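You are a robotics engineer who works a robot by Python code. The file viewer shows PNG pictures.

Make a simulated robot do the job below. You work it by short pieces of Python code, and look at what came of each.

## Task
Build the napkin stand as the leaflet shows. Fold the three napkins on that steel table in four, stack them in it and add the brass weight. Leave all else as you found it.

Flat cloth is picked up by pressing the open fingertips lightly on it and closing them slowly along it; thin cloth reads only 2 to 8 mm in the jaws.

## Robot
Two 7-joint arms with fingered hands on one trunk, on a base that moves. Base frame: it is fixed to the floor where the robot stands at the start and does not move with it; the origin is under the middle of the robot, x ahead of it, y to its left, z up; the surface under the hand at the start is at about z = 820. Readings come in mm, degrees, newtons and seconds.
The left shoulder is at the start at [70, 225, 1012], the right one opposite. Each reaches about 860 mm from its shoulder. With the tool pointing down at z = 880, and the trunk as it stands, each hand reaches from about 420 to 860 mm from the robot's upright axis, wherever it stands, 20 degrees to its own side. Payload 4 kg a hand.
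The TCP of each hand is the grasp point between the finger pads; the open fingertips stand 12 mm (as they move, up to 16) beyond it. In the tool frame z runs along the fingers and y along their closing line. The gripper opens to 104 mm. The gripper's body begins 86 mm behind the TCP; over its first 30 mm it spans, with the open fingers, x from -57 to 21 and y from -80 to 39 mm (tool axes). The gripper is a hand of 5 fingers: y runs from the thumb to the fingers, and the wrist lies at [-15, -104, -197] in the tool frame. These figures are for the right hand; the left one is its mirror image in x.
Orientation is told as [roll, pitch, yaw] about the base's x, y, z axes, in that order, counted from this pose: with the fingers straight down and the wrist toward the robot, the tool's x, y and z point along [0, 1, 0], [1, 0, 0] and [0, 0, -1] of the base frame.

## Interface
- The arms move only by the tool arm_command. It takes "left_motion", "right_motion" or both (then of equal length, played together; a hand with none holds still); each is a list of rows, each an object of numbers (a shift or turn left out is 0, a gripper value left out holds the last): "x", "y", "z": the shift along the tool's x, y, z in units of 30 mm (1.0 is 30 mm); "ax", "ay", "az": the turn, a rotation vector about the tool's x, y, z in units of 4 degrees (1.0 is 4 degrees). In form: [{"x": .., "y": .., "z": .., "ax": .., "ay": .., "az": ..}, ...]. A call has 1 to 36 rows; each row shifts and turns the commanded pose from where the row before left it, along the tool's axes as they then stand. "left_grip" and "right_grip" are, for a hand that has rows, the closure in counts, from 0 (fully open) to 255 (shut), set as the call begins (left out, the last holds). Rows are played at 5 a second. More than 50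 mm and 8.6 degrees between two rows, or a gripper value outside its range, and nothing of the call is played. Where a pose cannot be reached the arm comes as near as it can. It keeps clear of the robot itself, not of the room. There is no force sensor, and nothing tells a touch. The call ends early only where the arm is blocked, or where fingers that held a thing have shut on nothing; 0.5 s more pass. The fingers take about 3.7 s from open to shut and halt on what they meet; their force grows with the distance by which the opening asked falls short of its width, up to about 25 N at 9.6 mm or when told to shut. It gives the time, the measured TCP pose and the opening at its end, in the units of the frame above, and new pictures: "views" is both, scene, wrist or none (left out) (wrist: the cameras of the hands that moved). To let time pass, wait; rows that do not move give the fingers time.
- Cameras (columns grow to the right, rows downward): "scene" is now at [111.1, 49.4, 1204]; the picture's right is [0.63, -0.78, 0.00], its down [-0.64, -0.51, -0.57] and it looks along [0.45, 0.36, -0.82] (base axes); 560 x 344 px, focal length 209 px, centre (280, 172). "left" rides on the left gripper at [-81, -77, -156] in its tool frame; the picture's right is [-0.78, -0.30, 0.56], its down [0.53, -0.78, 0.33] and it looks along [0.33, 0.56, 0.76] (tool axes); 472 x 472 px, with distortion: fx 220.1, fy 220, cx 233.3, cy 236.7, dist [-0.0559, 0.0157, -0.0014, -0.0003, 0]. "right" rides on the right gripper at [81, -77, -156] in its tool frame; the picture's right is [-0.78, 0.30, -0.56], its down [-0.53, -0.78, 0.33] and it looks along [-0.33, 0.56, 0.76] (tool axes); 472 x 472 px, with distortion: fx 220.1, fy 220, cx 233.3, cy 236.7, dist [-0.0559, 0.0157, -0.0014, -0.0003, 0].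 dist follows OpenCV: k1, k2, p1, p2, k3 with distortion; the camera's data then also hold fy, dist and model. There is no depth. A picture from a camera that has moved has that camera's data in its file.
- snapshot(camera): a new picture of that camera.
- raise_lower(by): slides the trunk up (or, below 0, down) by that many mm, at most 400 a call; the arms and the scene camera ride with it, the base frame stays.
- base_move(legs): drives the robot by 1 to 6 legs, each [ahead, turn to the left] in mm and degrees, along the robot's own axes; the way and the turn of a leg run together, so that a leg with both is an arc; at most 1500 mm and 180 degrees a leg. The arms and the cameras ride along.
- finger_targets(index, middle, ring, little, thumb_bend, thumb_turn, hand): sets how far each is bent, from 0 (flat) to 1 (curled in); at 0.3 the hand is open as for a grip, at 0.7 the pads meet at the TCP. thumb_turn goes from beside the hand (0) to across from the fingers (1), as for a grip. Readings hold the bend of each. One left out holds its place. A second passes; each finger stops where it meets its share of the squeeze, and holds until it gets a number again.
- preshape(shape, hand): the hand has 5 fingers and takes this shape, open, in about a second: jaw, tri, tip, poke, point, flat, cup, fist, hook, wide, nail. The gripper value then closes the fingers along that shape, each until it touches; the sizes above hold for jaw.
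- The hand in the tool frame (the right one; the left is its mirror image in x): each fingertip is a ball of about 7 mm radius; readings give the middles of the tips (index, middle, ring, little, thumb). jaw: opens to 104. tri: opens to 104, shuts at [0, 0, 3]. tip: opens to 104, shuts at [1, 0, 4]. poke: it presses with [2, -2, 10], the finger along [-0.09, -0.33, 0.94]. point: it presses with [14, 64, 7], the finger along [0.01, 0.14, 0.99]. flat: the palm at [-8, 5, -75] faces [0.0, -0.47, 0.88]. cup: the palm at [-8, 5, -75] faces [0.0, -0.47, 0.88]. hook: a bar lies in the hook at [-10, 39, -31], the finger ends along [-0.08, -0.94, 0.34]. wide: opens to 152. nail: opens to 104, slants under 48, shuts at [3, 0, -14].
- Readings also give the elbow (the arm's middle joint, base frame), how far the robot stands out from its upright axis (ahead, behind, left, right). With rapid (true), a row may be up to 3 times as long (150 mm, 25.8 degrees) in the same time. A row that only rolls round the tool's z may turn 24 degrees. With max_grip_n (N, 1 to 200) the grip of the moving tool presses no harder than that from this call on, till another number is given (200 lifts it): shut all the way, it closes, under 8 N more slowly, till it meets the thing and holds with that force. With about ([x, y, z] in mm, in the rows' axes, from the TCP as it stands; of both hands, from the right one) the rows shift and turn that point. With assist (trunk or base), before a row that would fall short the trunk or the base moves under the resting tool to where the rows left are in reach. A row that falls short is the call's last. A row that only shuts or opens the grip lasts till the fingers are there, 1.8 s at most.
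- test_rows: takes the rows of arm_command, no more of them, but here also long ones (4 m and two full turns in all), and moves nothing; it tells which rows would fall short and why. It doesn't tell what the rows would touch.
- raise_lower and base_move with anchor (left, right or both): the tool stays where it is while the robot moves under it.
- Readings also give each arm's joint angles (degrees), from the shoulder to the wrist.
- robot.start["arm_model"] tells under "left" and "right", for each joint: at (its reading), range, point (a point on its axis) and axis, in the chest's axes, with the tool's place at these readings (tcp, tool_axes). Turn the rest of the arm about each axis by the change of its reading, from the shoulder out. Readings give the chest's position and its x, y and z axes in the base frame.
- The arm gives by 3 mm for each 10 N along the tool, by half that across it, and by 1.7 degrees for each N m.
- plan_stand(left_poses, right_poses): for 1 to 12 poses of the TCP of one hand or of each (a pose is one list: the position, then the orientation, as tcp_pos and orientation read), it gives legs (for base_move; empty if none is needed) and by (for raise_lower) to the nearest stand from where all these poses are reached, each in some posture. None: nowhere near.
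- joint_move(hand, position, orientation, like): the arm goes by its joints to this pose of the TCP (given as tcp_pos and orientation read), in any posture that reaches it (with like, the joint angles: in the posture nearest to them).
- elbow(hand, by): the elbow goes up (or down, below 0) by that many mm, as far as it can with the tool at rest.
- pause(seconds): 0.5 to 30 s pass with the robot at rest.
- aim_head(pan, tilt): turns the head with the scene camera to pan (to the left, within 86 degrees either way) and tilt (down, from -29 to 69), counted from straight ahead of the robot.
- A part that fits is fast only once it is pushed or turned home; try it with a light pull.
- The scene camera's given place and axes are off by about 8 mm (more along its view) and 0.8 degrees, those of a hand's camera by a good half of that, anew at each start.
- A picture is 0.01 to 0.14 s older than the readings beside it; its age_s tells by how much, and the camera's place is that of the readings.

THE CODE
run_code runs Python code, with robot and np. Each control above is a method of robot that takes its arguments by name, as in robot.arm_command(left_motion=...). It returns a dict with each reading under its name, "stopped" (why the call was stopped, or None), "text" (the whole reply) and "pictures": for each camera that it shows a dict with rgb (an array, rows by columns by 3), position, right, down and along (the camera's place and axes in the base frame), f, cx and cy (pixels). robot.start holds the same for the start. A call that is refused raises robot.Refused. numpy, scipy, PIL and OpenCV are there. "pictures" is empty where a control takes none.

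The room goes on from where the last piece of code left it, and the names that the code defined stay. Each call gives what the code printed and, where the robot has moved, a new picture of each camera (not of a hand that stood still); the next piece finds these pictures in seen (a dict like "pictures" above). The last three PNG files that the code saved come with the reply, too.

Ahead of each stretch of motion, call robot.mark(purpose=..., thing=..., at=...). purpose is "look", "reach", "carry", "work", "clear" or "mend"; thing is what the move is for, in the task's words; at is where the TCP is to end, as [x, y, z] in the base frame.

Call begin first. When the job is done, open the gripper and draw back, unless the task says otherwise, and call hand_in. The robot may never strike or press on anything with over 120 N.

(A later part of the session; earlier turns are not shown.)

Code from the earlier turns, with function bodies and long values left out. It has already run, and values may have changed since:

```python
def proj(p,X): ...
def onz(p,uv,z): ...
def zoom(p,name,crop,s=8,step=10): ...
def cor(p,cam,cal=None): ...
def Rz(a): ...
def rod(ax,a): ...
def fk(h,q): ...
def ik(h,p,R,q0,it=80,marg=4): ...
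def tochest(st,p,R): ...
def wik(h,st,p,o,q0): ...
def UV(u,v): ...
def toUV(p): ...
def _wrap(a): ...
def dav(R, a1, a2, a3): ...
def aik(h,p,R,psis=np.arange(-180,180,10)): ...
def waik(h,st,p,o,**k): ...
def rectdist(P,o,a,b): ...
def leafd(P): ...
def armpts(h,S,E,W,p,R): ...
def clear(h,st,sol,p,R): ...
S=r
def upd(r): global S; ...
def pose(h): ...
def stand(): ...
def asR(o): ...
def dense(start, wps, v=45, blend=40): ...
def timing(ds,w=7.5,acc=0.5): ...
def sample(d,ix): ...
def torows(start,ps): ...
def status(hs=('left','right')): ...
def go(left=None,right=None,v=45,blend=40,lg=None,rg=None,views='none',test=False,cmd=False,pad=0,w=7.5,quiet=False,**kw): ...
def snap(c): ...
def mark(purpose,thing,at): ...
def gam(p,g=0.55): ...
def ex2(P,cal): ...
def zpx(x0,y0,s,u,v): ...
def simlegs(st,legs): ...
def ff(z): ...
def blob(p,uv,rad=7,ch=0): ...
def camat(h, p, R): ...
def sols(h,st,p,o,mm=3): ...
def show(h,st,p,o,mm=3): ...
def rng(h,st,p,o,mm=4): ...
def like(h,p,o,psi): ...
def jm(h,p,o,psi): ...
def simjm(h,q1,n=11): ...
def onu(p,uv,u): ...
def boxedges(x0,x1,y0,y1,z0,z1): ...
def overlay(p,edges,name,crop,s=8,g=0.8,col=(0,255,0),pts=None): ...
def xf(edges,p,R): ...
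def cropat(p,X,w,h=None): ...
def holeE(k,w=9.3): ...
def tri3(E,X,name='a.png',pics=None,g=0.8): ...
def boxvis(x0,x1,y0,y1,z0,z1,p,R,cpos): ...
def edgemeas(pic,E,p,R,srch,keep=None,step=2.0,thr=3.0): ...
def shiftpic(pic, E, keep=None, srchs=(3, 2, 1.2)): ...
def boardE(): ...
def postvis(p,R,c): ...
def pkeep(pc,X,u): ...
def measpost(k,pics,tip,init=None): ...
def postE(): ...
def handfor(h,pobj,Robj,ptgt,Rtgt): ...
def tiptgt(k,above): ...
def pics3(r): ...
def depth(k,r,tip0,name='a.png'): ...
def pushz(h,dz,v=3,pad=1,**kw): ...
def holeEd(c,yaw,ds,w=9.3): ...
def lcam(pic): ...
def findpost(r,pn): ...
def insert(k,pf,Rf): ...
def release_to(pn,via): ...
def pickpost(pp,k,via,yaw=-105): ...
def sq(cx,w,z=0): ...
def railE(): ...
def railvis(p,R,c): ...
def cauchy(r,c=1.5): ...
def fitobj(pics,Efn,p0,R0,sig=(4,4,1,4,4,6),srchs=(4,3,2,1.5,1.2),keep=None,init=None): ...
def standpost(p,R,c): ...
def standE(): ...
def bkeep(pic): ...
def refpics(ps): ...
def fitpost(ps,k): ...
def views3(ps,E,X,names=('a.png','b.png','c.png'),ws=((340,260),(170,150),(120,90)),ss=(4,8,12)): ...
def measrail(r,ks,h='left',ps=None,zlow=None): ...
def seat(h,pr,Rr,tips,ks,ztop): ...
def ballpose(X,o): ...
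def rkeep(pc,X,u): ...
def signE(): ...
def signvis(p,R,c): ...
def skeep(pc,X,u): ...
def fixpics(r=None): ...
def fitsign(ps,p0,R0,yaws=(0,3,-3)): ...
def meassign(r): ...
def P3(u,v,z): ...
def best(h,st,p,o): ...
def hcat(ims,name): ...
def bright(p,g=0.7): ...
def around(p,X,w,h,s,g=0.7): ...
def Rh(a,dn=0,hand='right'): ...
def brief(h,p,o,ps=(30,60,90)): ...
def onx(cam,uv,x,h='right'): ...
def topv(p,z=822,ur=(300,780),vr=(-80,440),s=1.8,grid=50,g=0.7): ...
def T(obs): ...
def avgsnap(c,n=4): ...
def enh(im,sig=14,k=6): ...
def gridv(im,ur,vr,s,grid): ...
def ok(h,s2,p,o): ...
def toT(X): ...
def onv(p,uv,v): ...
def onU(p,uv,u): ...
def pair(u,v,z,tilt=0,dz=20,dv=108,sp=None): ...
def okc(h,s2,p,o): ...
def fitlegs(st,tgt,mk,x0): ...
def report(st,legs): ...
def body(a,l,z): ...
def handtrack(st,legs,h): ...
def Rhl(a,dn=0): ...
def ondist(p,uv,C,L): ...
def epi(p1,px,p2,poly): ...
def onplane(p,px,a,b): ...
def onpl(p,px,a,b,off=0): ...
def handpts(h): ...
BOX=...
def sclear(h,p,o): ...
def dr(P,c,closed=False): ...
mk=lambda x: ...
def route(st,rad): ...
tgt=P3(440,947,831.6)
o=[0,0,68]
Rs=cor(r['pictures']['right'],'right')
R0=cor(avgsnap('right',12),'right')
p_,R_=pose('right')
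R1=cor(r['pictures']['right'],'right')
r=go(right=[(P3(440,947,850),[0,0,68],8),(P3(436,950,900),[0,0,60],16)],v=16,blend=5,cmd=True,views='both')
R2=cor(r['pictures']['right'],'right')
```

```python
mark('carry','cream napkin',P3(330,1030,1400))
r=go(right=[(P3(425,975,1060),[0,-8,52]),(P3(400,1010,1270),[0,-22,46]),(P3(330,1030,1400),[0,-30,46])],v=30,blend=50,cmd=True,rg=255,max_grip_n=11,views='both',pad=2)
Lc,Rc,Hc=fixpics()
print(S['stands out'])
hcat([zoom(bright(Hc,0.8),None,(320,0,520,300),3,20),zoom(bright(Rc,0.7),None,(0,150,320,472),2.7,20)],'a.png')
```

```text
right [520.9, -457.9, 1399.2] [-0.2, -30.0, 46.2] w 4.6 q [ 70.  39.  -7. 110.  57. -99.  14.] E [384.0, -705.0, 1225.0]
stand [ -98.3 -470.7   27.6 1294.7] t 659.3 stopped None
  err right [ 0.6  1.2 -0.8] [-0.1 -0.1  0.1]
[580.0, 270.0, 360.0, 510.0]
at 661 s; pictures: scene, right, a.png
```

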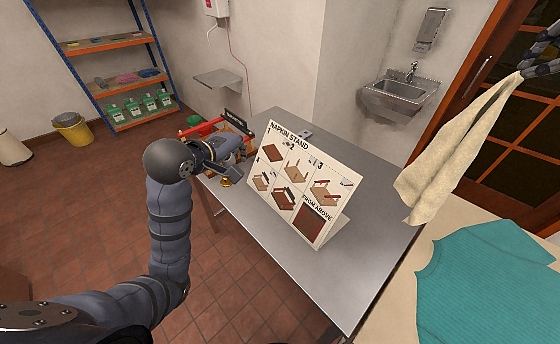

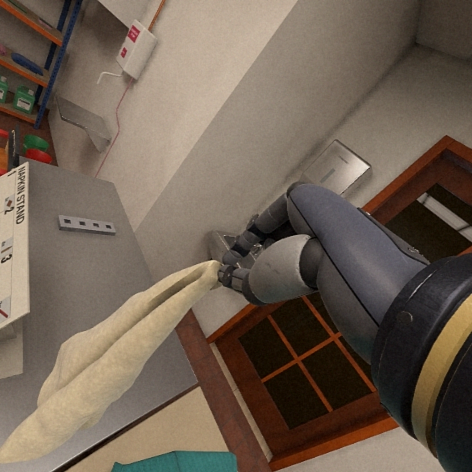

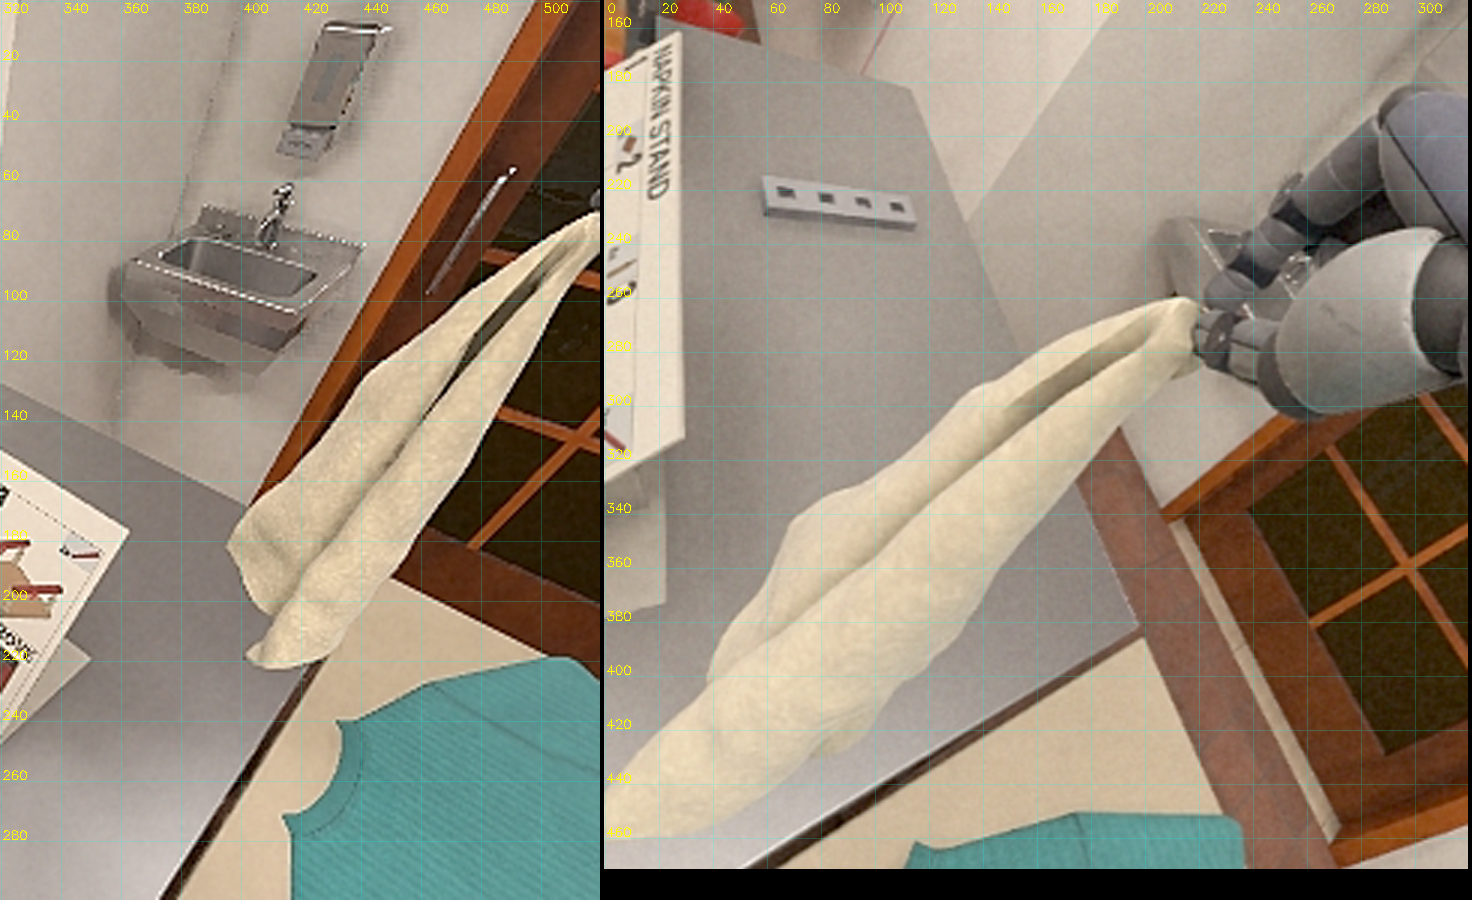

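```python
def boxd(Q,boxes): return np.min([np.linalg.norm(np.maximum(np.maximum(np.array(b[::2])-Q,Q-np.array(b[1::2])),0),axis=1) for b in boxes],axis=0)
def sweep(st,legs,extra=None):
    tr=simlegs(st,legs); pts={}
    for h,sx in (('left',15),('right',-15)):
        p_,R_=pose(h); E=np.array(S[h+'_elbow']); W=p_+R_@np.array([sx,-104,-197.])
        pts[h+' elbow']=(E,60); pts[h+' fore']=((E+W)/2,55); pts[h+' wrist']=(W,60); pts[h+' tcp']=(p_,50)
    if extra: pts.update(extra)
    for k,(p_,rad) in pts.items():
        rel=Rz(-st[2])@(np.array(p_)-[st[0],st[1],0]); Wp=np.array([np.array([x,y,0])+Rz(a)@rel for x,y,a in tr]); Q=np.c_[toUV(Wp[:,:2]),Wp[:,2]]
        print(k,'stand',round(boxd(Q,BOX).min()-rad),'leaflet',round(leafd(Wp).min()-rad),'fridge',round((Q[:,0]+1070).min()-rad),'wall',round(boxd(Q,[(838,1500,-2000,420,0,3000)]).min()-rad))
st=stand()
mk=lambda x:[[-230,15],[0,85.4-st[2]-15],[x[0],0],[690,-90],[x[1],0],[111,x[2]]]
legs=fitlegs(st,np.array([194,-321,-42.]),mk,np.array([1207,96,-38.])); report(st,legs)
tr=simlegs(st,legs); q=toUV(tr[:,:2]); print(np.linalg.norm(q-[50,16],axis=1).min())
pr=pose('right')[0]
sweep(st,legs,{'cloth low':(pr-[0,0,450],40),'cloth mid':(pr-[0,0,330],70)})
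print(handtrack(st,legs,'right')[::10].round().tolist())
```

```text
[[-230.0, 15.0], [0.0, 42.8], [1154.3, 0.0], [690.0, -90.0], [113.6, 0.0], [111.0, -37.4]] legs clr 338 top clr 286 u range -462.0 194.0 v -356.0
[([-286.0, 1091.0], 28), ([-462.0, 1238.0], 43), ([-462.0, 1238.0], 85), ([-462.0, 83.0], 85), ([-23.0, -356.0], -5), ([91.0, -356.0], -5), ([194.0, -321.0], -42)]
366.5144324687162
left elbow stand 456 leaflet 371 fridge 247 wall 231
left fore stand 468 leaflet 393 fridge 277 wall 205
left wrist stand 503 leaflet 406 fridge 296 wall 170
left tcp stand 350 leaflet 209 fridge 342 wall 69
right elbow stand 178 leaflet 235 fridge 979 wall 368
right fore stand 329 leaflet 332 fridge 943 wall 342
right wrist stand 471 leaflet 449 fridge 897 wall 306
right tcp stand 392 leaflet 297 fridge 833 wall 142
cloth low stand 114 leaflet 77 fridge 843 wall 152
cloth mid stand 110 leaflet 76 fridge 813 wall 122
[[330.0, 1029.0], [277.0, 1021.0], [224.0, 1016.0], [170.0, 1015.0], [117.0, 1018.0], [66.0, 914.0], [-3.0, 822.0], [-88.0, 744.0], [-187.0, 683.0], [-187.0, 394.0], [-187.0, 106.0], [-186.0, -183.0], [-186.0, -471.0], [38.0, -492.0], [254.0, -425.0], [427.0, -280.0], [532.0, -80.0], [561.0, -80.0], [589.0, -80.0], [617.0, -80.0], [646.0, -80.0], [621.0, 8.0], [583.0, 92.0], [531.0, 168.0], [468.0, 235.0]]
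at 661 s; pictures: none, as the robot has not moved
```

```python
mark('carry','cream napkin',P3(468,235,1400))
r=upd(robot.base_move(legs=legs[:3])); status(); st=stand(); print(toUV(np.array(st[:2])))
if not r['stopped']:
    mk=lambda x:[[x[0],0],[690,-4.6-st[2]],[x[1],0],[111,x[2]]]
    l2=fitlegs(st,np.array([194,-321,-42.]),mk,np.array([0,110,-38.])); report(st,l2)
    pr=pose('right')[0]; sweep(st,l2,{'cloth low':(pr-[0,0,450],40)})
```

```text
left [-370.7, 1057.8, 1146.2] [0.5, -21.5, 78.1] w 16.5 q [  23.   13.    0.  139.   17. -102.    7.] E [-477.0, 785.0, 1007.0]
right [124.4, 1078.9, 1399.6] [-0.2, -30.0, 104.1] w 4.6 q [ 70.  39.  -7. 110.  57. -99.  14.] E [261.0, 832.0, 1225.0]
stand [-193.7  547.3   85.5 1294.7] t 671.6 stopped None
[-462.45   84.06]
[[0.3, 0.0], [690.0, -90.1], [114.5, 0.0], [111.0, -37.4]] legs clr 367 top clr 321 u range -462.0 194.0 v -356.0
[([-462.0, 84.0], 86), ([-462.0, 84.0], 86), ([-24.0, -356.0], -5), ([91.0, -356.0], -5), ([194.0, -321.0], -42)]
left elbow stand 456 leaflet 863 fridge 246 wall 231
left fore stand 468 leaflet 825 fridge 276 wall 205
left wrist stand 512 leaflet 802 fridge 296 wall 170
left tcp stand 452 leaflet 727 fridge 340 wall 69
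right elbow stand 178 leaflet 235 fridge 978 wall 368
right fore stand 330 leaflet 332 fridge 942 wall 342
right wrist stand 471 leaflet 450 fridge 896 wall 307
right tcp stand 393 leaflet 372 fridge 832 wall 143
cloth low stand 114 leaflet 269 fridge 842 wall 153
at 672 s; pictures: scene, right, left
```

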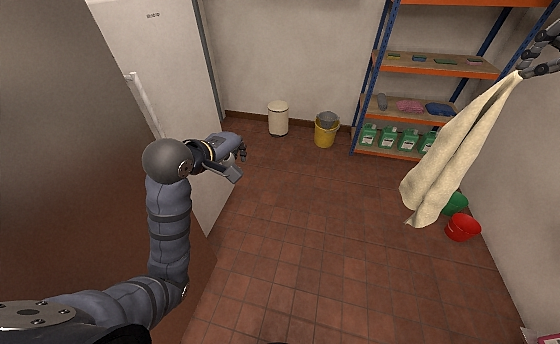

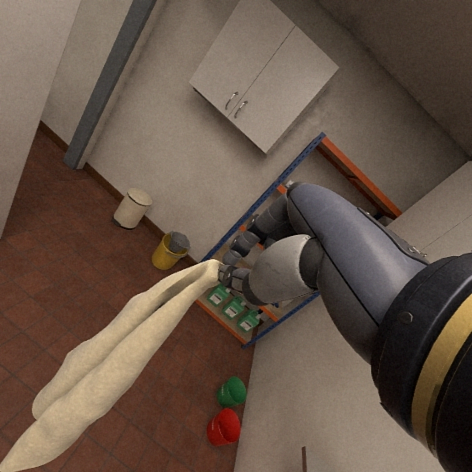

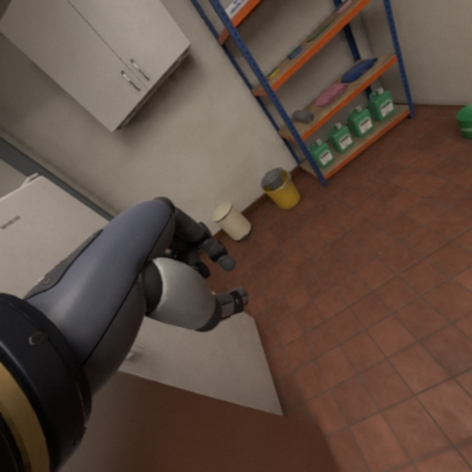

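```python
r=upd(robot.base_move(legs=l2[1:])); status(); st=stand(); print(toUV(np.array(st[:2])),np.round(toT(pose('right')[0])))
if not r['stopped']:
    l3=[[38,round(-78.5-st[2],1)]]; report(st,l3); sweep(st,l3)
    e=simlegs(st,l3)[-1]; brief_=best('right',[e[0],e[1],e[2],st[3]],pose('right')[0],pose('right')[1]); print(brief_)
```

```text
left [984.8, 690.4, 1146.4] [0.5, -21.5, -51.2] w 16.5 q [  23.   13.    0.  139.   17. -102.    7.] E [840.0, 945.0, 1007.0]
right [688.3, 294.5, 1400.1] [-0.2, -30.0, -25.1] w 4.6 q [ 70.  39.  -7. 110.  57. -99.  14.] E [410.0, 344.0, 1225.0]
stand [ 477.7  876.8  -43.7 1294.7] t 682.0 stopped None
[ 180.36 -298.23] [ 437.  265. 1400.]
[[38, np.float64(-34.8)]] legs clr 321 top clr 267 u range 180.0 201.0 v -298.0
[([180.0, -298.0], -44), ([201.0, -267.0], -79)]
left elbow stand 237 leaflet 595 fridge 1546 wall 216
left fore stand 268 leaflet 539 fridge 1556 wall 208
left wrist stand 330 leaflet 511 fridge 1543 wall 182
left tcp stand 237 leaflet 351 fridge 1566 wall 87
right elbow stand 216 leaflet 232 fridge 884 wall 622
right fore stand 340 leaflet 323 fridge 938 wall 578
right wrist stand 473 leaflet 438 fridge 981 wall 523
right tcp stand 368 leaflet 290 fridge 1110 wall 351
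d=485 0 20 40 60 80 100 120 150
at 682 s; pictures: scene, right, left
```

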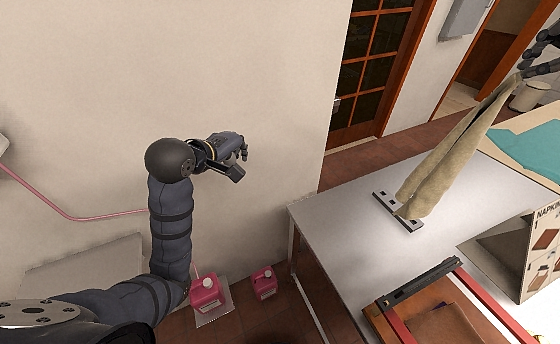

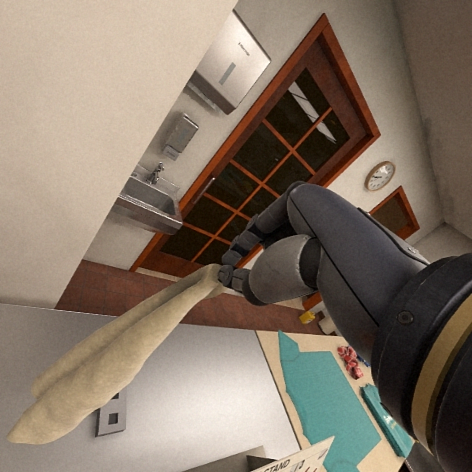

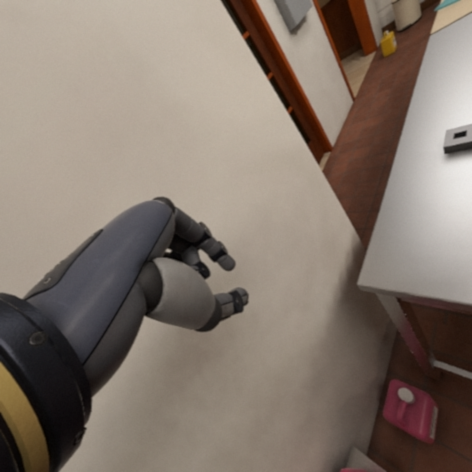

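```python
r=upd(robot.base_move(legs=[[0,-34.8]],anchor='right')); status(); st=stand(); print(toUV(np.array(st[:2])),np.round(toT(pose('right')[0])),np.round(toT(pose('left')[0])))
Lc,Rc,Hc=fixpics()
hcat([zoom(bright(Hc,0.8),None,(220,0,360,240),3.6,20),zoom(bright(Rc,0.7),None,(0,200,270,472),3,20),zoom(bright(Lc,0.7),None,(200,0,472,272),2,20)],'a.png')
```

```text
left [792.1, 435.6, 1145.8] [0.5, -21.5, -85.7] w 16.5 q [  23.   14.    0.  139.   18. -102.    7.] E [817.0, 729.0, 1007.0]
right [694.0, 295.1, 1399.1] [-0.3, -29.8, -24.4] w 4.6 q [ 83.   0. -30.  79.  55. -78.   3.] E [347.0, 439.0, 1270.0]
stand [ 477.7  875.4  -78.  1294.7] t 691.4 stopped None
[ 180.48 -296.83] [ 443.  264. 1399.] [ 529.  116. 1146.]
at 692 s; pictures: scene, right, left, a.png
```

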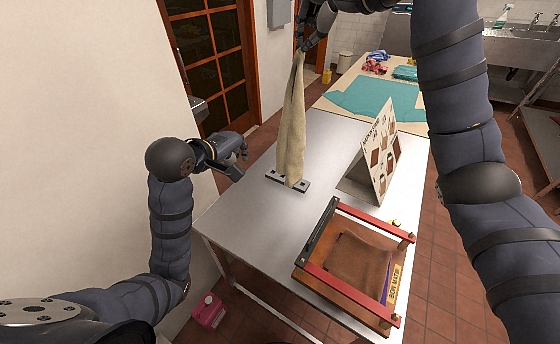

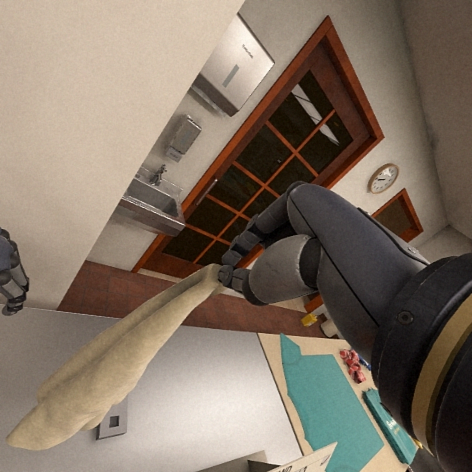

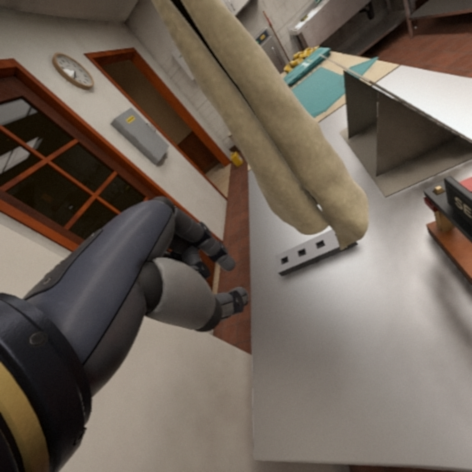

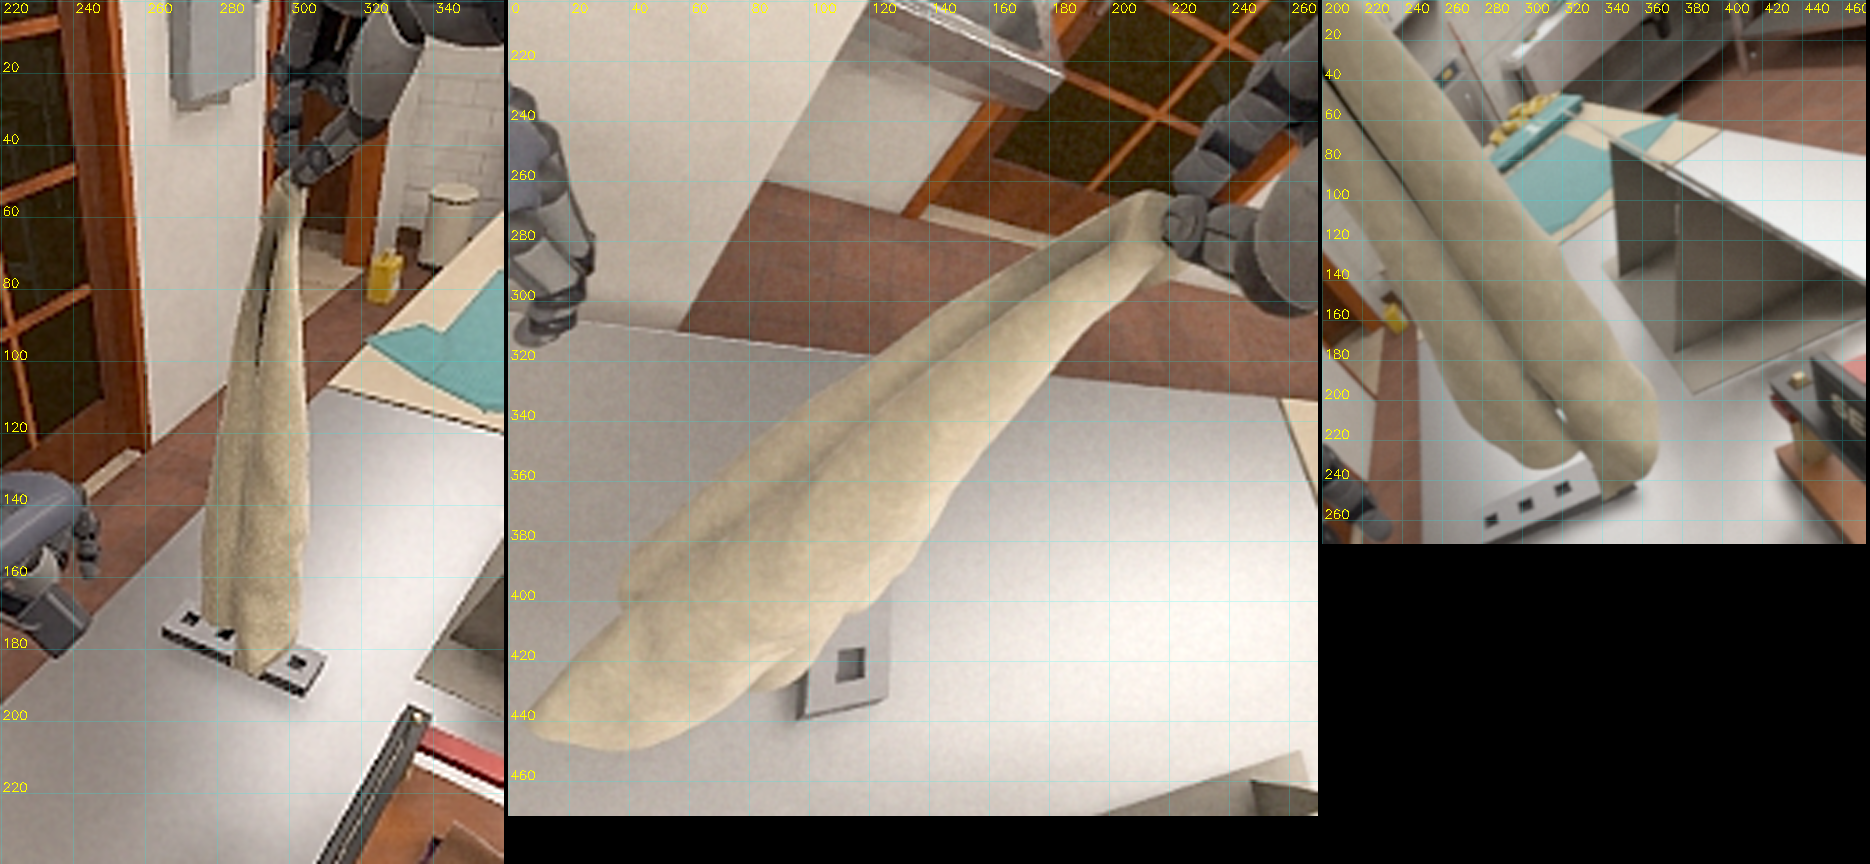

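```python
def allpics(n=6):
    La=cor(avgsnap('left',n),'left'); La['cx']-=0.65; La['cy']-=0.3
    Ra=cor(avgsnap('right',n+2),'right'); Ra['cx']+=0.1; Ra['cy']-=0.28
    Ha=cor(avgsnap('scene',n),'scene'); Ha['cx']-=0.07; Ha['cy']-=0.6
    return La,Ra,Ha
La,Ra,Ha=allpics()
X=T([(Ha,(290,187)),(Ra,(6,443)),(La,(345,252))])
hcat([zoom(bright(Ha,0.8),None,(265,140,315,200),11,10),zoom(bright(Ra,0.7),None,(0,370,110,470),6,10),zoom(bright(La,0.7),None,(265,170,385,275),6,10)],'a.png')
```

```text
u,v,z [430.4 191.1] 1025.3 [[-3.24, 0.86], [8.84, -10.99], [13.23, -6.69]]
at 692 s; pictures: a.png
```

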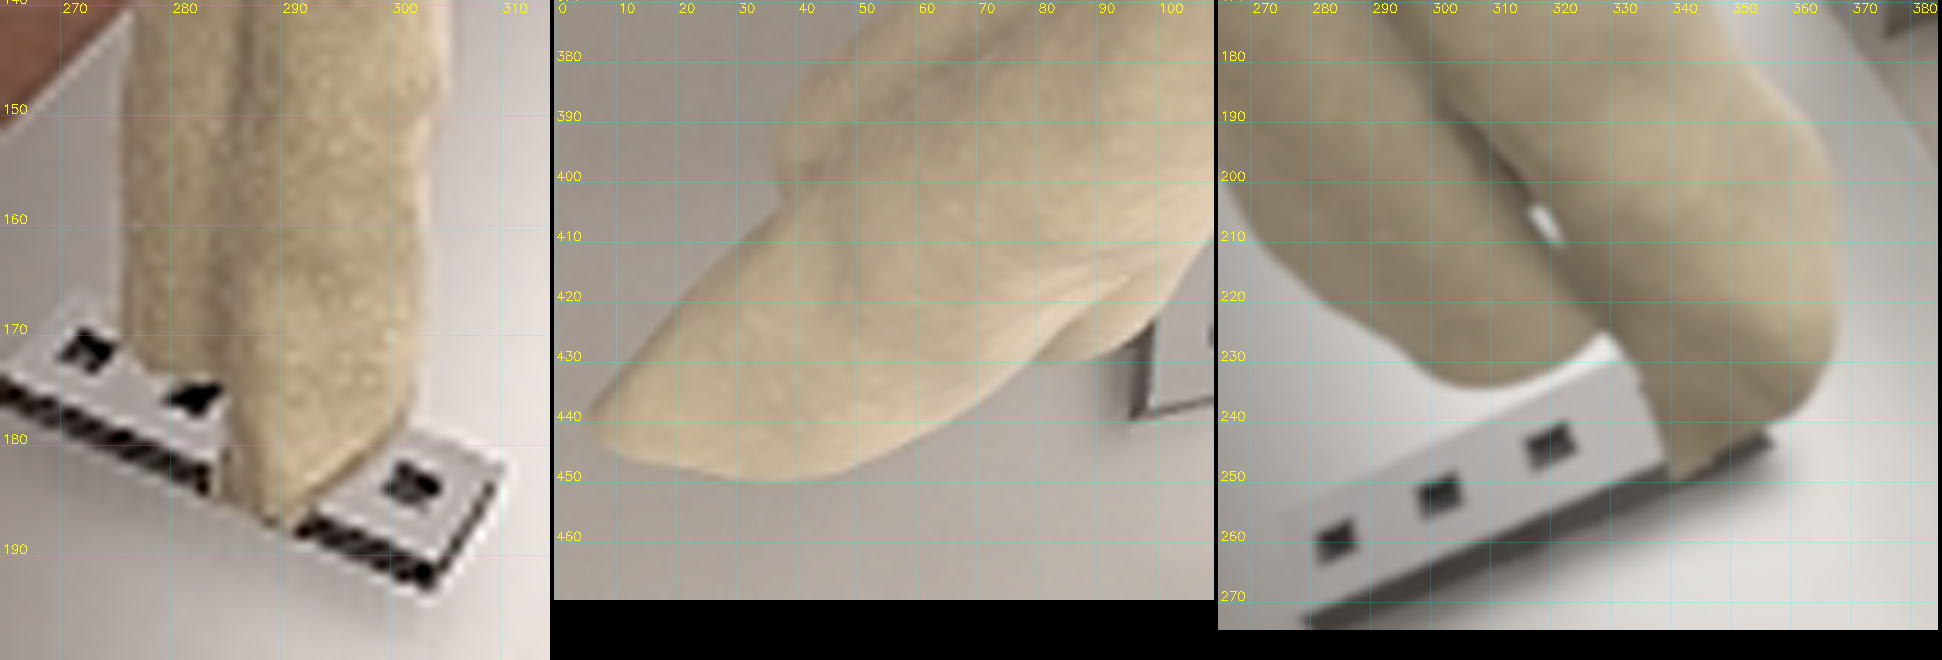

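```python
for hp in [(284.3,185),(290,187)]:
    for o2,nm in [((La,(340,251)),'L'),((Ra,(5.5,441)),'R')]:
        print(hp,nm,end=' '); X=T([(Ha,hp),o2]); print('   ->',proj(La,X).round(1),proj(Ra,X).round(1))
X=T([(La,(340,251)),(Ra,(5.5,441))]); print(proj(Ha,X))
for n_,p in (('L',La),('R',Ra),('H',Ha)): print(n_,np.round(toT(p['position']),0))
print(proj(La,pose('right')[0]),proj(Ha,pose('right')[0]))
```

```text
(284.3, 185) L u,v,z [455.9 221. ] 993.3 [[-0.09, 0.27], [-0.37, -0.57]]
   -> [[339.6 250.4]] [[ 42.9 412.4]]
(284.3, 185) R u,v,z [425.3 180.5] 1048.9 [[2.38, 0.65], [0.42, -7.34]]
   -> [[359.6 238.3]] [[  5.9 433.7]]
(290, 187) L u,v,z [464.6 281.9] 917.8 [[-0.06, 0.19], [-0.23, -0.36]]
   -> [[339.8 250.6]] [[ 73.1 415. ]]
(290, 187) R u,v,z [417.4 183.3] 1045.4 [[-0.52, -0.17], [-0.21, 1.7]]
   -> [[366.8 235.2]] [[  5.3 442.7]]
u,v,z [437.  186.6] 1029.2 [[12.96, -2.46], [7.68, -15.69]]
[[284.16 187.15]]
L [ 425.    2. 1262.]
R [ 329.  139. 1489.]
H [ 235. -181. 1514.]
[[  69.75 -214.95]] [[302.71  42.72]]
at 692 s; pictures: none, as the robot has not moved
```

```python
mark('reach','cream napkin',P3(480,130,1030))
r=go(left=[(P3(560,70,1110),Rhl(-115,45)),(P3(555,35,1020),Rhl(-135,10))],right=[(P3(470,190,1440),[0,-28,-30])],v=24,blend=40,lg=160,views='both',pad=5)
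La,Ra,Ha=allpics()
Xg=P3(475,150,1060)
hcat([around(Ha,Xg,80,100,8,0.8),around(La,Xg,200,200,4,0.7)],'a.png')
```

```text
Traceback (most recent call last):
  File "code233", line 2, in <module>
    r=go(left=[(P3(560,70,1110),Rhl(-115,45)),(P3(555,35,1020),Rhl(-135,10))],right=[(P3(470,190,1440),[0,-28,-30])],v=24,blend=40,lg=160,views='both',pad=5)
  File "code14", line 57, in go
    ix=timing(list(ds.values()),w); ps={h:sample(ds[h],ix) for h in hs}
  File "code14", line 31, in timing
    dt=d if dt is None else np.maximum(dt,d)
                            ~~~~~~~~~~^^^^^^
ValueError: operands could not be broadcast together with shapes (200,) (100,)
at 692 s; pictures: none, as the robot has not moved
```

```python
r=go(left=[(P3(560,70,1110),Rhl(-115,45)),(P3(555,35,1020),Rhl(-135,10))],right=[(P3(455,230,1420),[0,-29,-27]),(P3(470,190,1440),[0,-28,-30])],v=24,blend=40,lg=160,views='both',pad=5)
La,Ra,Ha=allpics()
Xg=P3(475,150,1060)
hcat([around(Ha,Xg,80,100,8,0.8),around(La,Xg,200,200,4,0.7)],'a.png')
```

```text
rows 21 TEST: left hand would fall short: row 6, 7, 8, 9 (row 6: joint 4 at its end (1 is at the shoulder); short by 6.0 mm and 6.0 degrees; another posture of the arm reaches the last pose; with assist the robot looks for a place from which the rows are in reach)
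left fingertips at the last pose, as now bent (base frame): [[833.0, 501.0, 1019.0], [856.0, 552.0, 1020.0], [861.0, 562.0, 1005.0], [866.0, 569.0, 996.0], [811.0, 525.0, 1020.0]]
right fingertips at the last pose, as now bent (base frame): [[734.0, 365.0, 1441.0], [697.0, 375.0, 1491.0], [683.0, 363.0, 1496.0], [675.0, 354.0, 1499.0], [722.0, 371
at 692 s; pictures: scene, a.png
```

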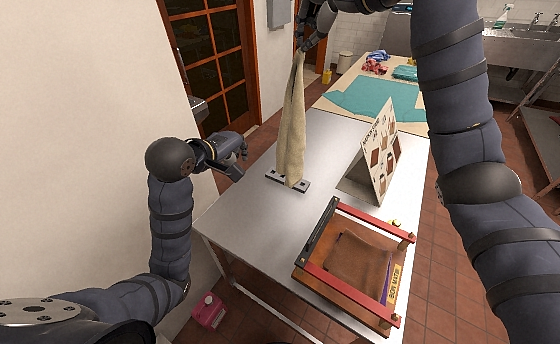

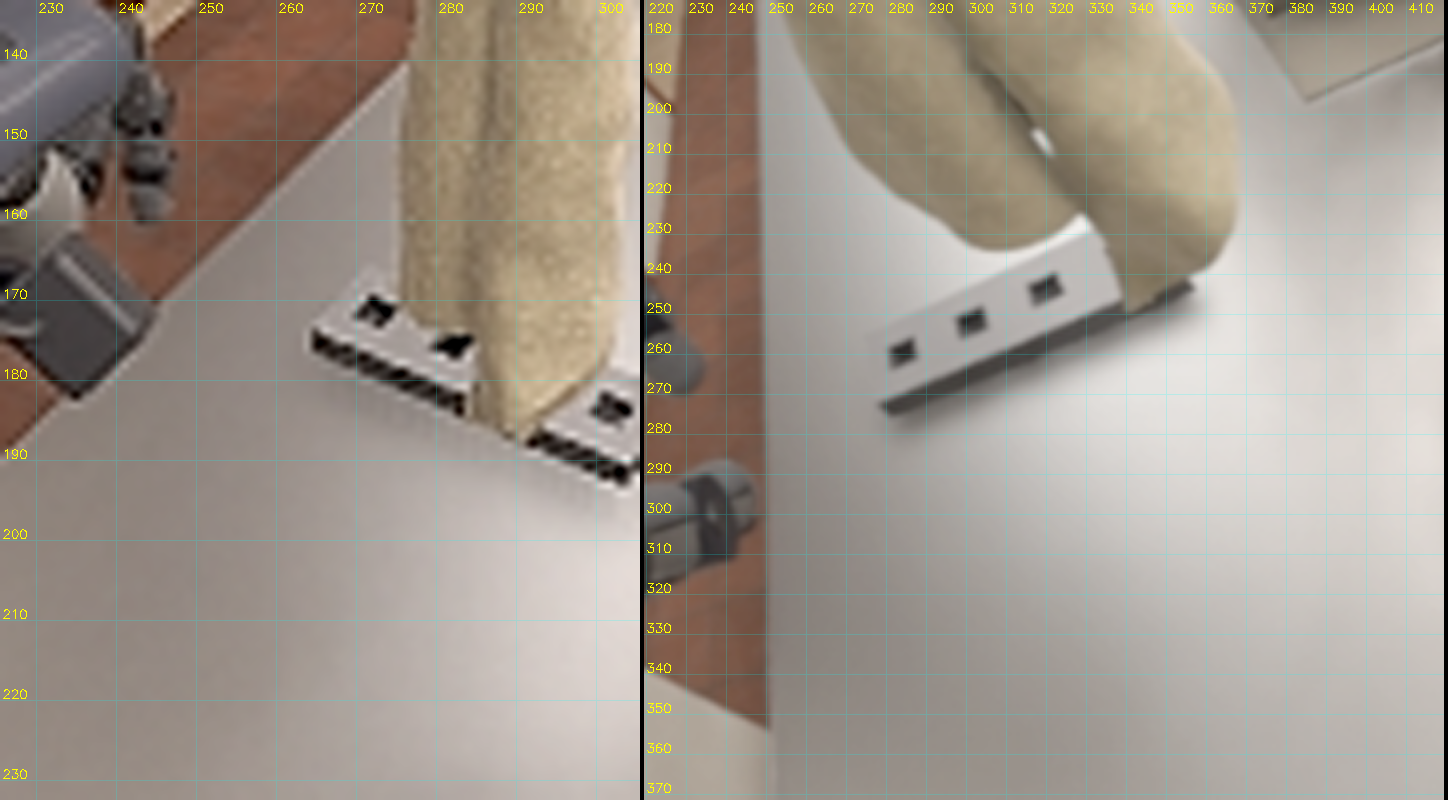

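```python
r=go(left=[(P3(590,115,1070),Rhl(-112,48)),(P3(560,60,1015),Rhl(-132,10))],right=[(P3(455,235,1420),[0,-29,-27]),(P3(468,205,1440),[0,-28,-30])],v=24,blend=40,lg=160,views='both',pad=5)
if r:
    La,Ra,Ha=allpics()
    Xg=P3(470,170,1060)
    hcat([around(Ha,Xg,80,100,8,0.8),around(La,Xg,200,200,4,0.7)],'a.png')
```

```text
left [827.0, 489.8, 1014.7] [-79.8, 0.1, -42.0] w 36.7 q [-31.  31.  10. 122.  69. -12.  46.] E [854.0, 1015.0, 1044.0]
right [723.3, 352.4, 1440.4] [0.2, -28.0, -30.0] w 4.6 q [ 95.   1. -42.  81.  57. -78.  22.] E [346.0, 441.0, 1337.0]
stand [ 477.6  875.5  -78.  1294.9] t 696.9 stopped None
  err left [-0.4  0.5 -0.3] [ 0.2 -0.1 -0. ]
  err right [-0.8  0.3  0.4] [ 0.2 -0.1  0.1]
at 697 s; pictures: scene, right, left, a.png
```

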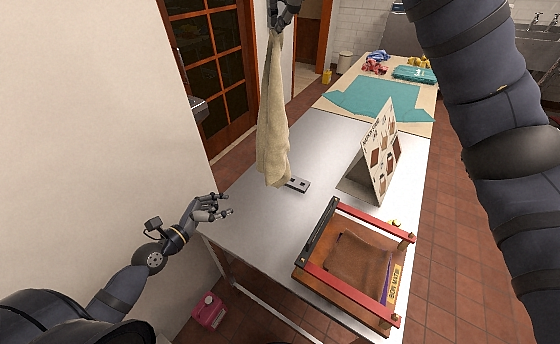

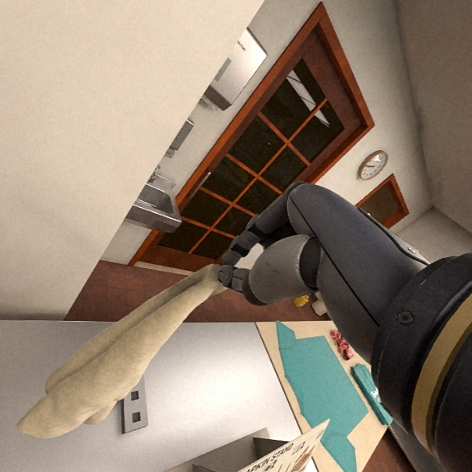

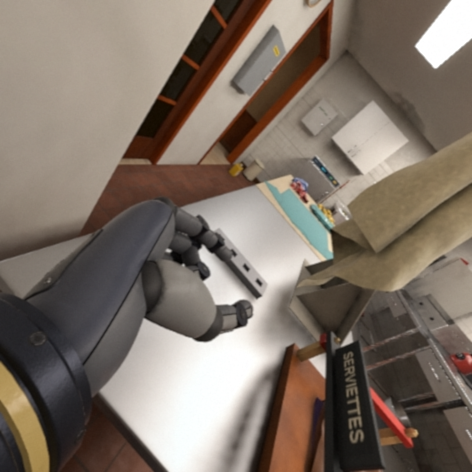

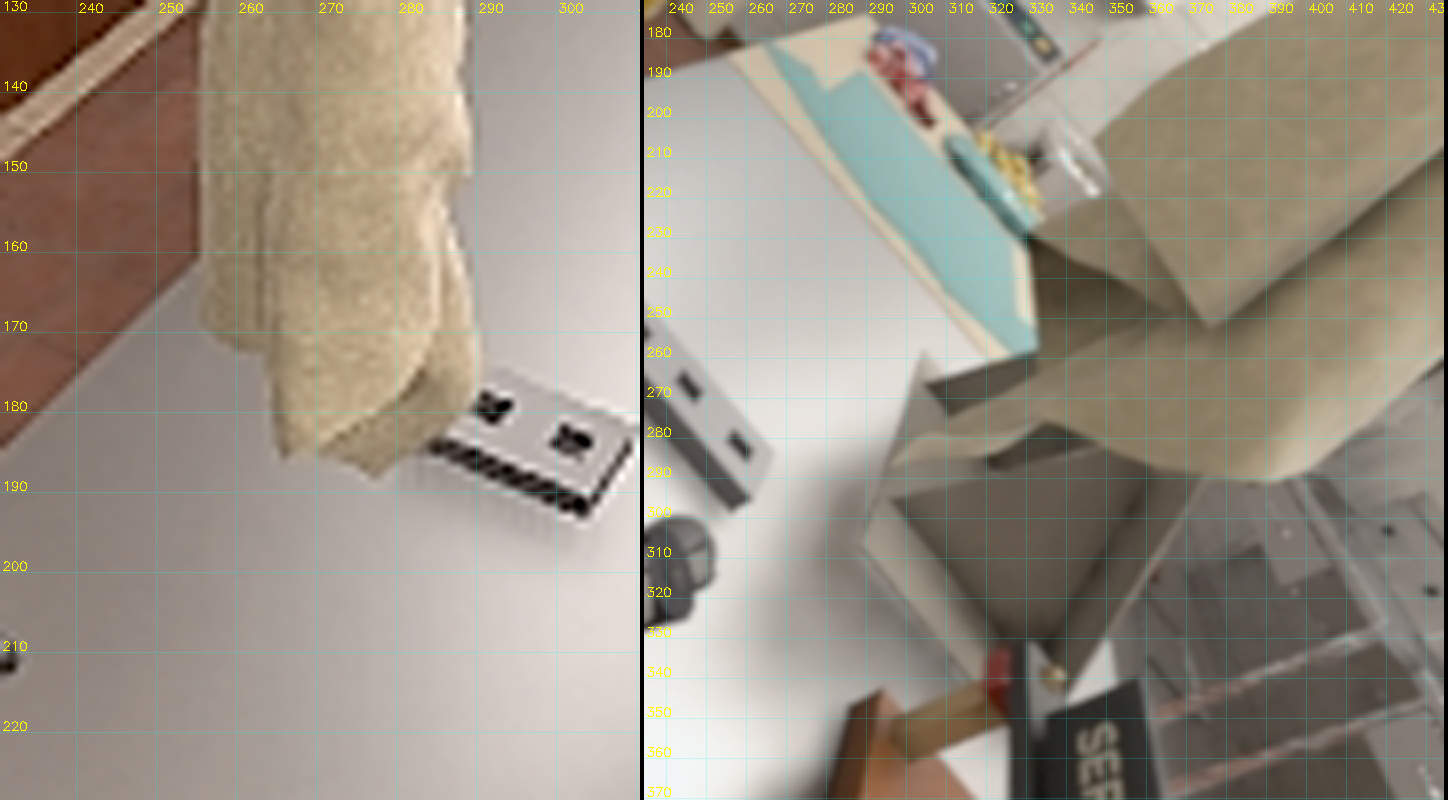

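```python
La,Ra,Ha=allpics(8)
hcat([zoom(bright(La,0.7),None,(280,130,472,310),5,10),zoom(bright(Ha,0.8),None,(245,20,305,200),5,10)],'a.png')
hcat([zoom(bright(Ra,0.7),None,(0,250,240,450),5,10)],'b.png')
Cc=T([(La,(296,287)),(Ha,(277.5,188.3))]); print(np.linalg.norm(Cc-pose('right')[0]),proj(Ra,Cc))
for hp in [(263,172.5),(256,170),(266,186)]:
    X=T([(La,(376,252)),(Ha,hp)]); print(np.linalg.norm(X-pose('right')[0]),proj(Ra,X))
```

```text
u,v,z [468.3 198.4] 994.4 [[-0.05, 0.28], [-0.03, -0.12]]
446.0604284457022 [[ 68.14 416.41]]
u,v,z [478.4 141. ] 1111.4 [[0.01, -0.05], [0.01, 0.02]]
335.29808385619793 [[ 44.85 394.66]]
u,v,z [489.2 129. ] 1116.9 [[1.15, -7.26], [1.06, 2.38]]
332.98885951993225 [[ 36.17 386.1 ]]
u,v,z [469.2 126.2] 1100.6 [[-0.94, 18.69], [-2.96, -6.08]]
348.7360405047052 [[ 27.01 408.12]]
at 697 s; pictures: a.png, b.png
```

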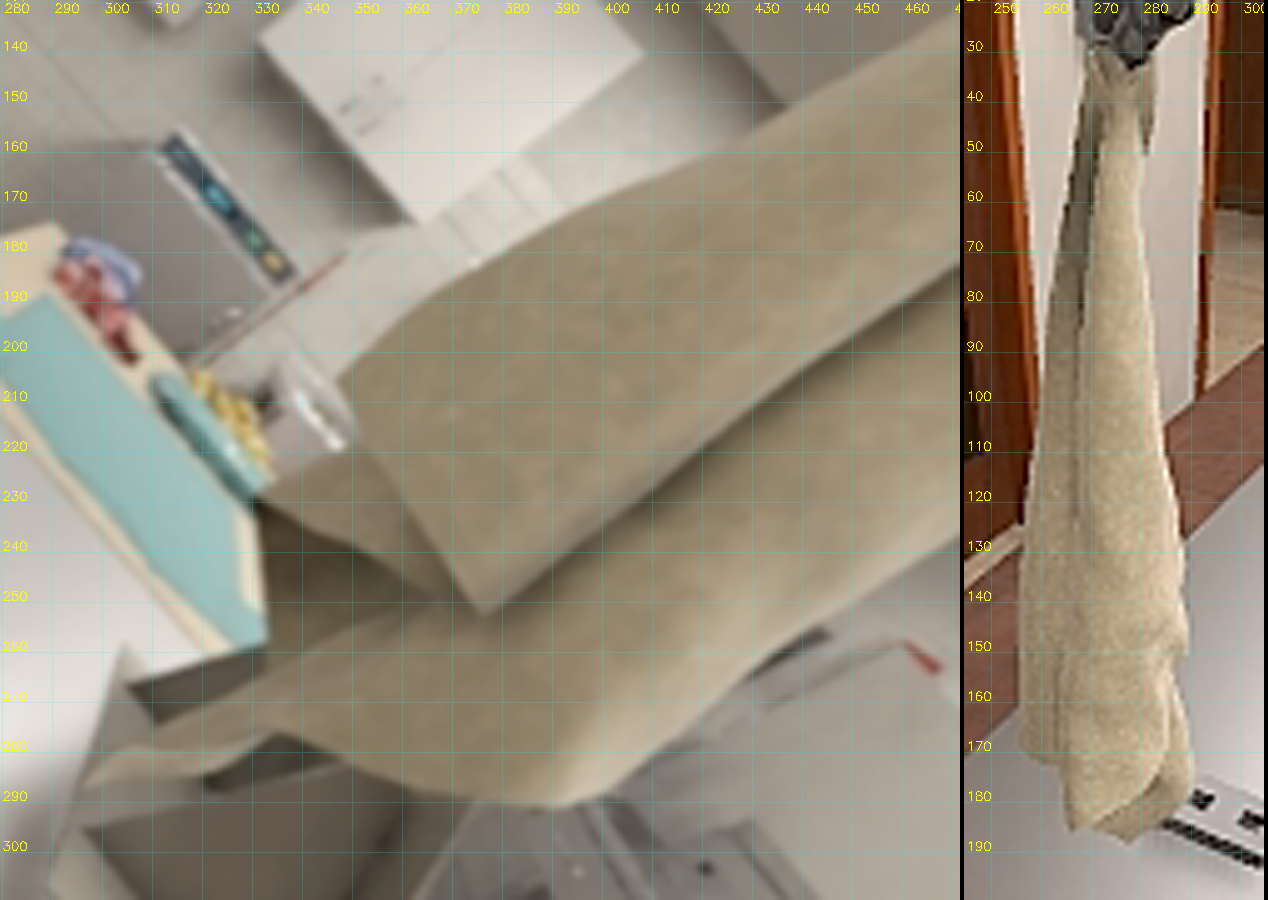

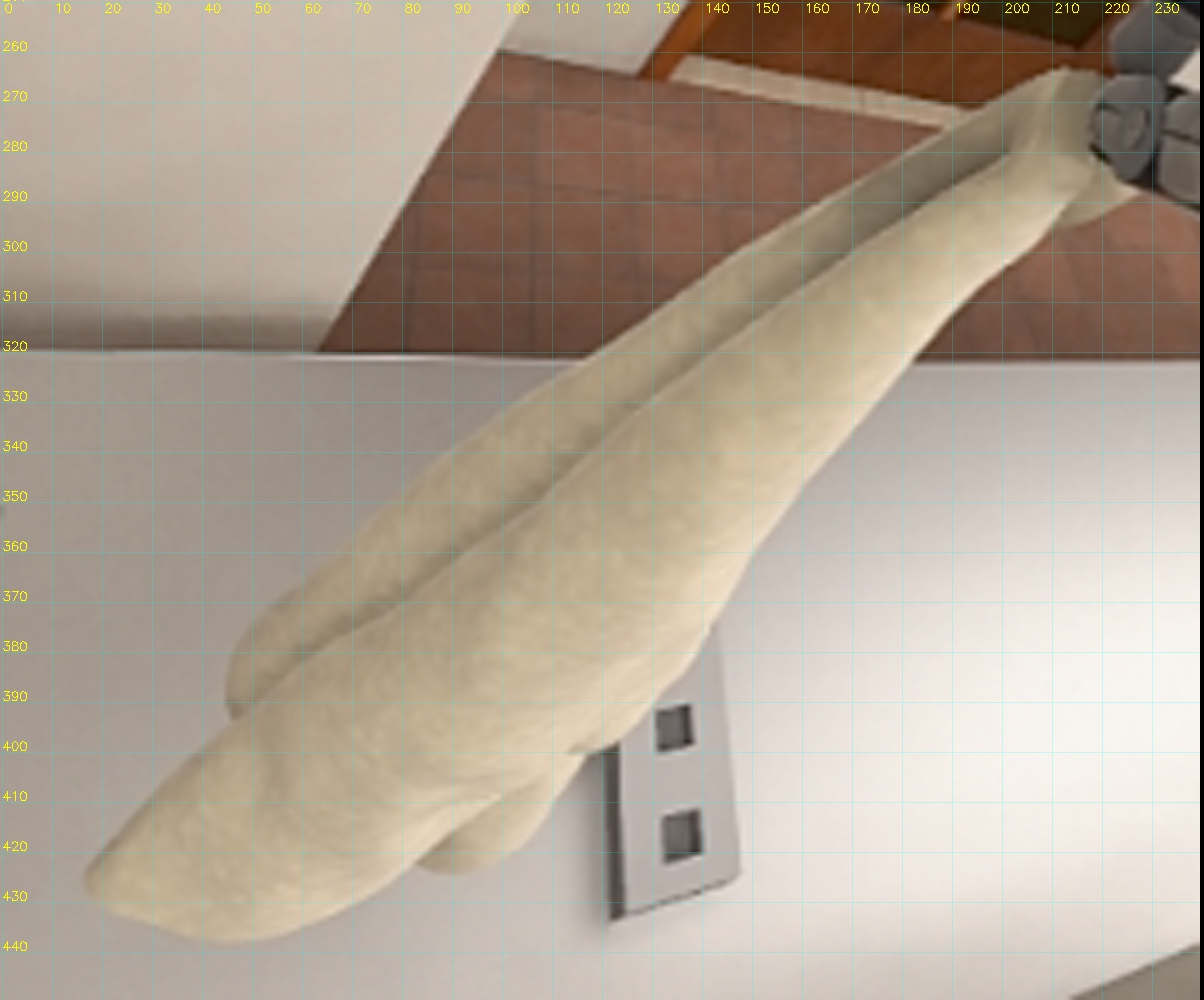

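```python
Sa=T([(La,(376,252)),(Ha,(263,172.5)),(Ra,(46,394))])
polyH=[(256,166),(256.3,170),(259,171.8),(263,172.5)]
for px in [(368,241),(360,228),(352,215),(347,206)]:
    s,q,X_=epi(La,px,Ha,polyH); print('hemC',px,round(s,2),q.round(1),np.round(toT(X_),1),proj(Ra,X_).round(1))
polyH2=[(263,172),(264.5,180),(266,186),(270,185),(277,180.5),(282,175),(285,168),(285,158)]
for px in [(340,278),(350,283),(362,287.5),(376,290),(390,290.5),(400,287)]:
    s,q,X_=epi(La,px,Ha,polyH2); print('roll',px,round(s,2),q.round(1),np.round(toT(X_),1),proj(Ra,X_).round(1))
T([(Ra,(16.5,426)),(Ha,(266,186))])
print(np.round(toT(La['position'])))
# silhouette rays at z=1125
import itertools
def zc(p,px,z): return toT(np.ravel(onz(p,px,z)))[:2]
for nm,p,poly in [('Hleft',Ha,[(256,150),(256,160),(256,168)]),('Hslit',Ha,[(263.5,150),(263,160),(263,170)]),('Hright',Ha,[(289,148),(285,155),(288,165)])]:
    print(nm,[zc(p,px,1130).round().tolist() for px in poly])
```

```text
u,v,z [478.6 141.6] 1111.3 [[-0.35, -0.36], [0.08, -0.12], [-0.56, 0.43]]
hemC (368, 241) 0.01 [257.7 170.9] [ 493.6  137.9 1112.5] [[ 44.3 382.4]]
hemC (360, 228) 0.05 [256.1 166.8] [ 505.9  147.8 1114.2] [[ 54.6 371.5]]
hemC (352, 215) 7.19 [256. 166.] [ 515.5  155.8 1112.5] [[ 61.8 364.3]]
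hemC (347, 206) 13.15 [256. 166.] [ 521.8  159.8 1111.4] [[ 65.2 359.9]]
roll (340, 278) 0.03 [277.2 180.2] [ 456.5  178.5 1057.5] [[ 64.2 417.5]]
roll (350, 283) 0.03 [273.2 183. ] [ 456.   155.1 1068.1] [[ 46.5 420.6]]
roll (362, 287.5) 0.0 [267.9 185.5] [ 457.7  130.9 1079.8] [[ 25.9 422.4]]
roll (376, 290) 0.0 [267.4 185.6] [ 453.3  122.4 1090.1] [[ 17.7 426.6]]
roll (390, 290.5) 0.04 [265.8 185.4] [ 451.9  113.5 1100.7] [[  9.1 428.3]]
roll (400, 287) 0.03 [278.  179.4] [ 432.2  142.9 1107.3] [[ 38.4 438.3]]
u,v,z [455.5 120.7] 1089.0 [[-0.3, -0.8], [0.39, 0.04]]
[ 584.  -98. 1124.]
Hleft [[536.0, 193.0], [511.0, 157.0], [493.0, 131.0]]
Hslit [[517.0, 204.0], [494.0, 167.0], [472.0, 134.0]]
Hright [[458.0, 249.0], [452.0, 216.0], [425.0, 184.0]]
at 697 s; pictures: none, as the robot has not moved
```

```python
La,Ra,Ha=allpics(12)
hcat([zoom(bright(La,0.8),None,(285,245,355,300),14,10),zoom(bright(Ha,0.9),None,(260,160,295,195),20,10)],'a.png')
polyR=[(277.5,188.3),(281,185.5),(286,182),(289.3,178),(289.5,172),(288,165)]
polyL=[(277.5,188.3),(274,186.5),(270,185)]
for px in [(303,286),(310,284),(317,281),(326,277.5),(303,279),(310,275),(320,269),(331,262)]:
    for nm,pl in (('R',polyR),('L',polyL)):
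        s,q,X_=epi(La,px,Ha,pl)
        if s<1.5: print(px,nm,round(s,2),q.round(1),np.round(toT(X_),1),proj(Ra,X_).round(1))
```

```text
(303, 286) R 0.0 [280.1 186.2] [ 461.9  204.7 1001.6] [[ 73.3 418.6]]
(303, 286) L 0.0 [275.8 187.4] [ 468.5  188.3 1008.2] [[ 63.5 415.6]]
(310, 284) R 0.0 [283.8 183.6] [ 454.7  215.5 1008. ] [[ 81.4 420.7]]
(310, 284) L 0.01 [273.8 186.4] [ 469.7  179.  1021.5] [[ 59.1 414. ]]
(317, 281) R 0.02 [287.3 180.4] [ 448.2  227.4 1015.6] [[ 90.4 422. ]]
(317, 281) L 0.0 [271.  185.4] [ 472.8  168.3 1035.2] [[ 53.6 411. ]]
(326, 277.5) R 0.03 [289.3 177.2] [ 443.7  231.9 1028.7] [[ 95.8 422.2]]
(303, 279) R 0.03 [286.9 180.9] [457.2 241.8 994.8] [[ 95.5 416.8]]
(303, 279) L 0.04 [271.4 185.5] [ 479.9  181.  1017.9] [[ 60.8 407. ]]
(310, 275) R 0.06 [289.3 177.4] [ 453.3  251.1 1005.4] [[103.  416.2]]
(320, 269) R 0.07 [289.5 173.4] [ 453.2  250.6 1025.1] [[106.8 413.2]]
(331, 262) R 0.09 [288.9 169. ] [ 454.6  247.7 1046.6] [[109.6 409.2]]
at 697 s; pictures: a.png
```

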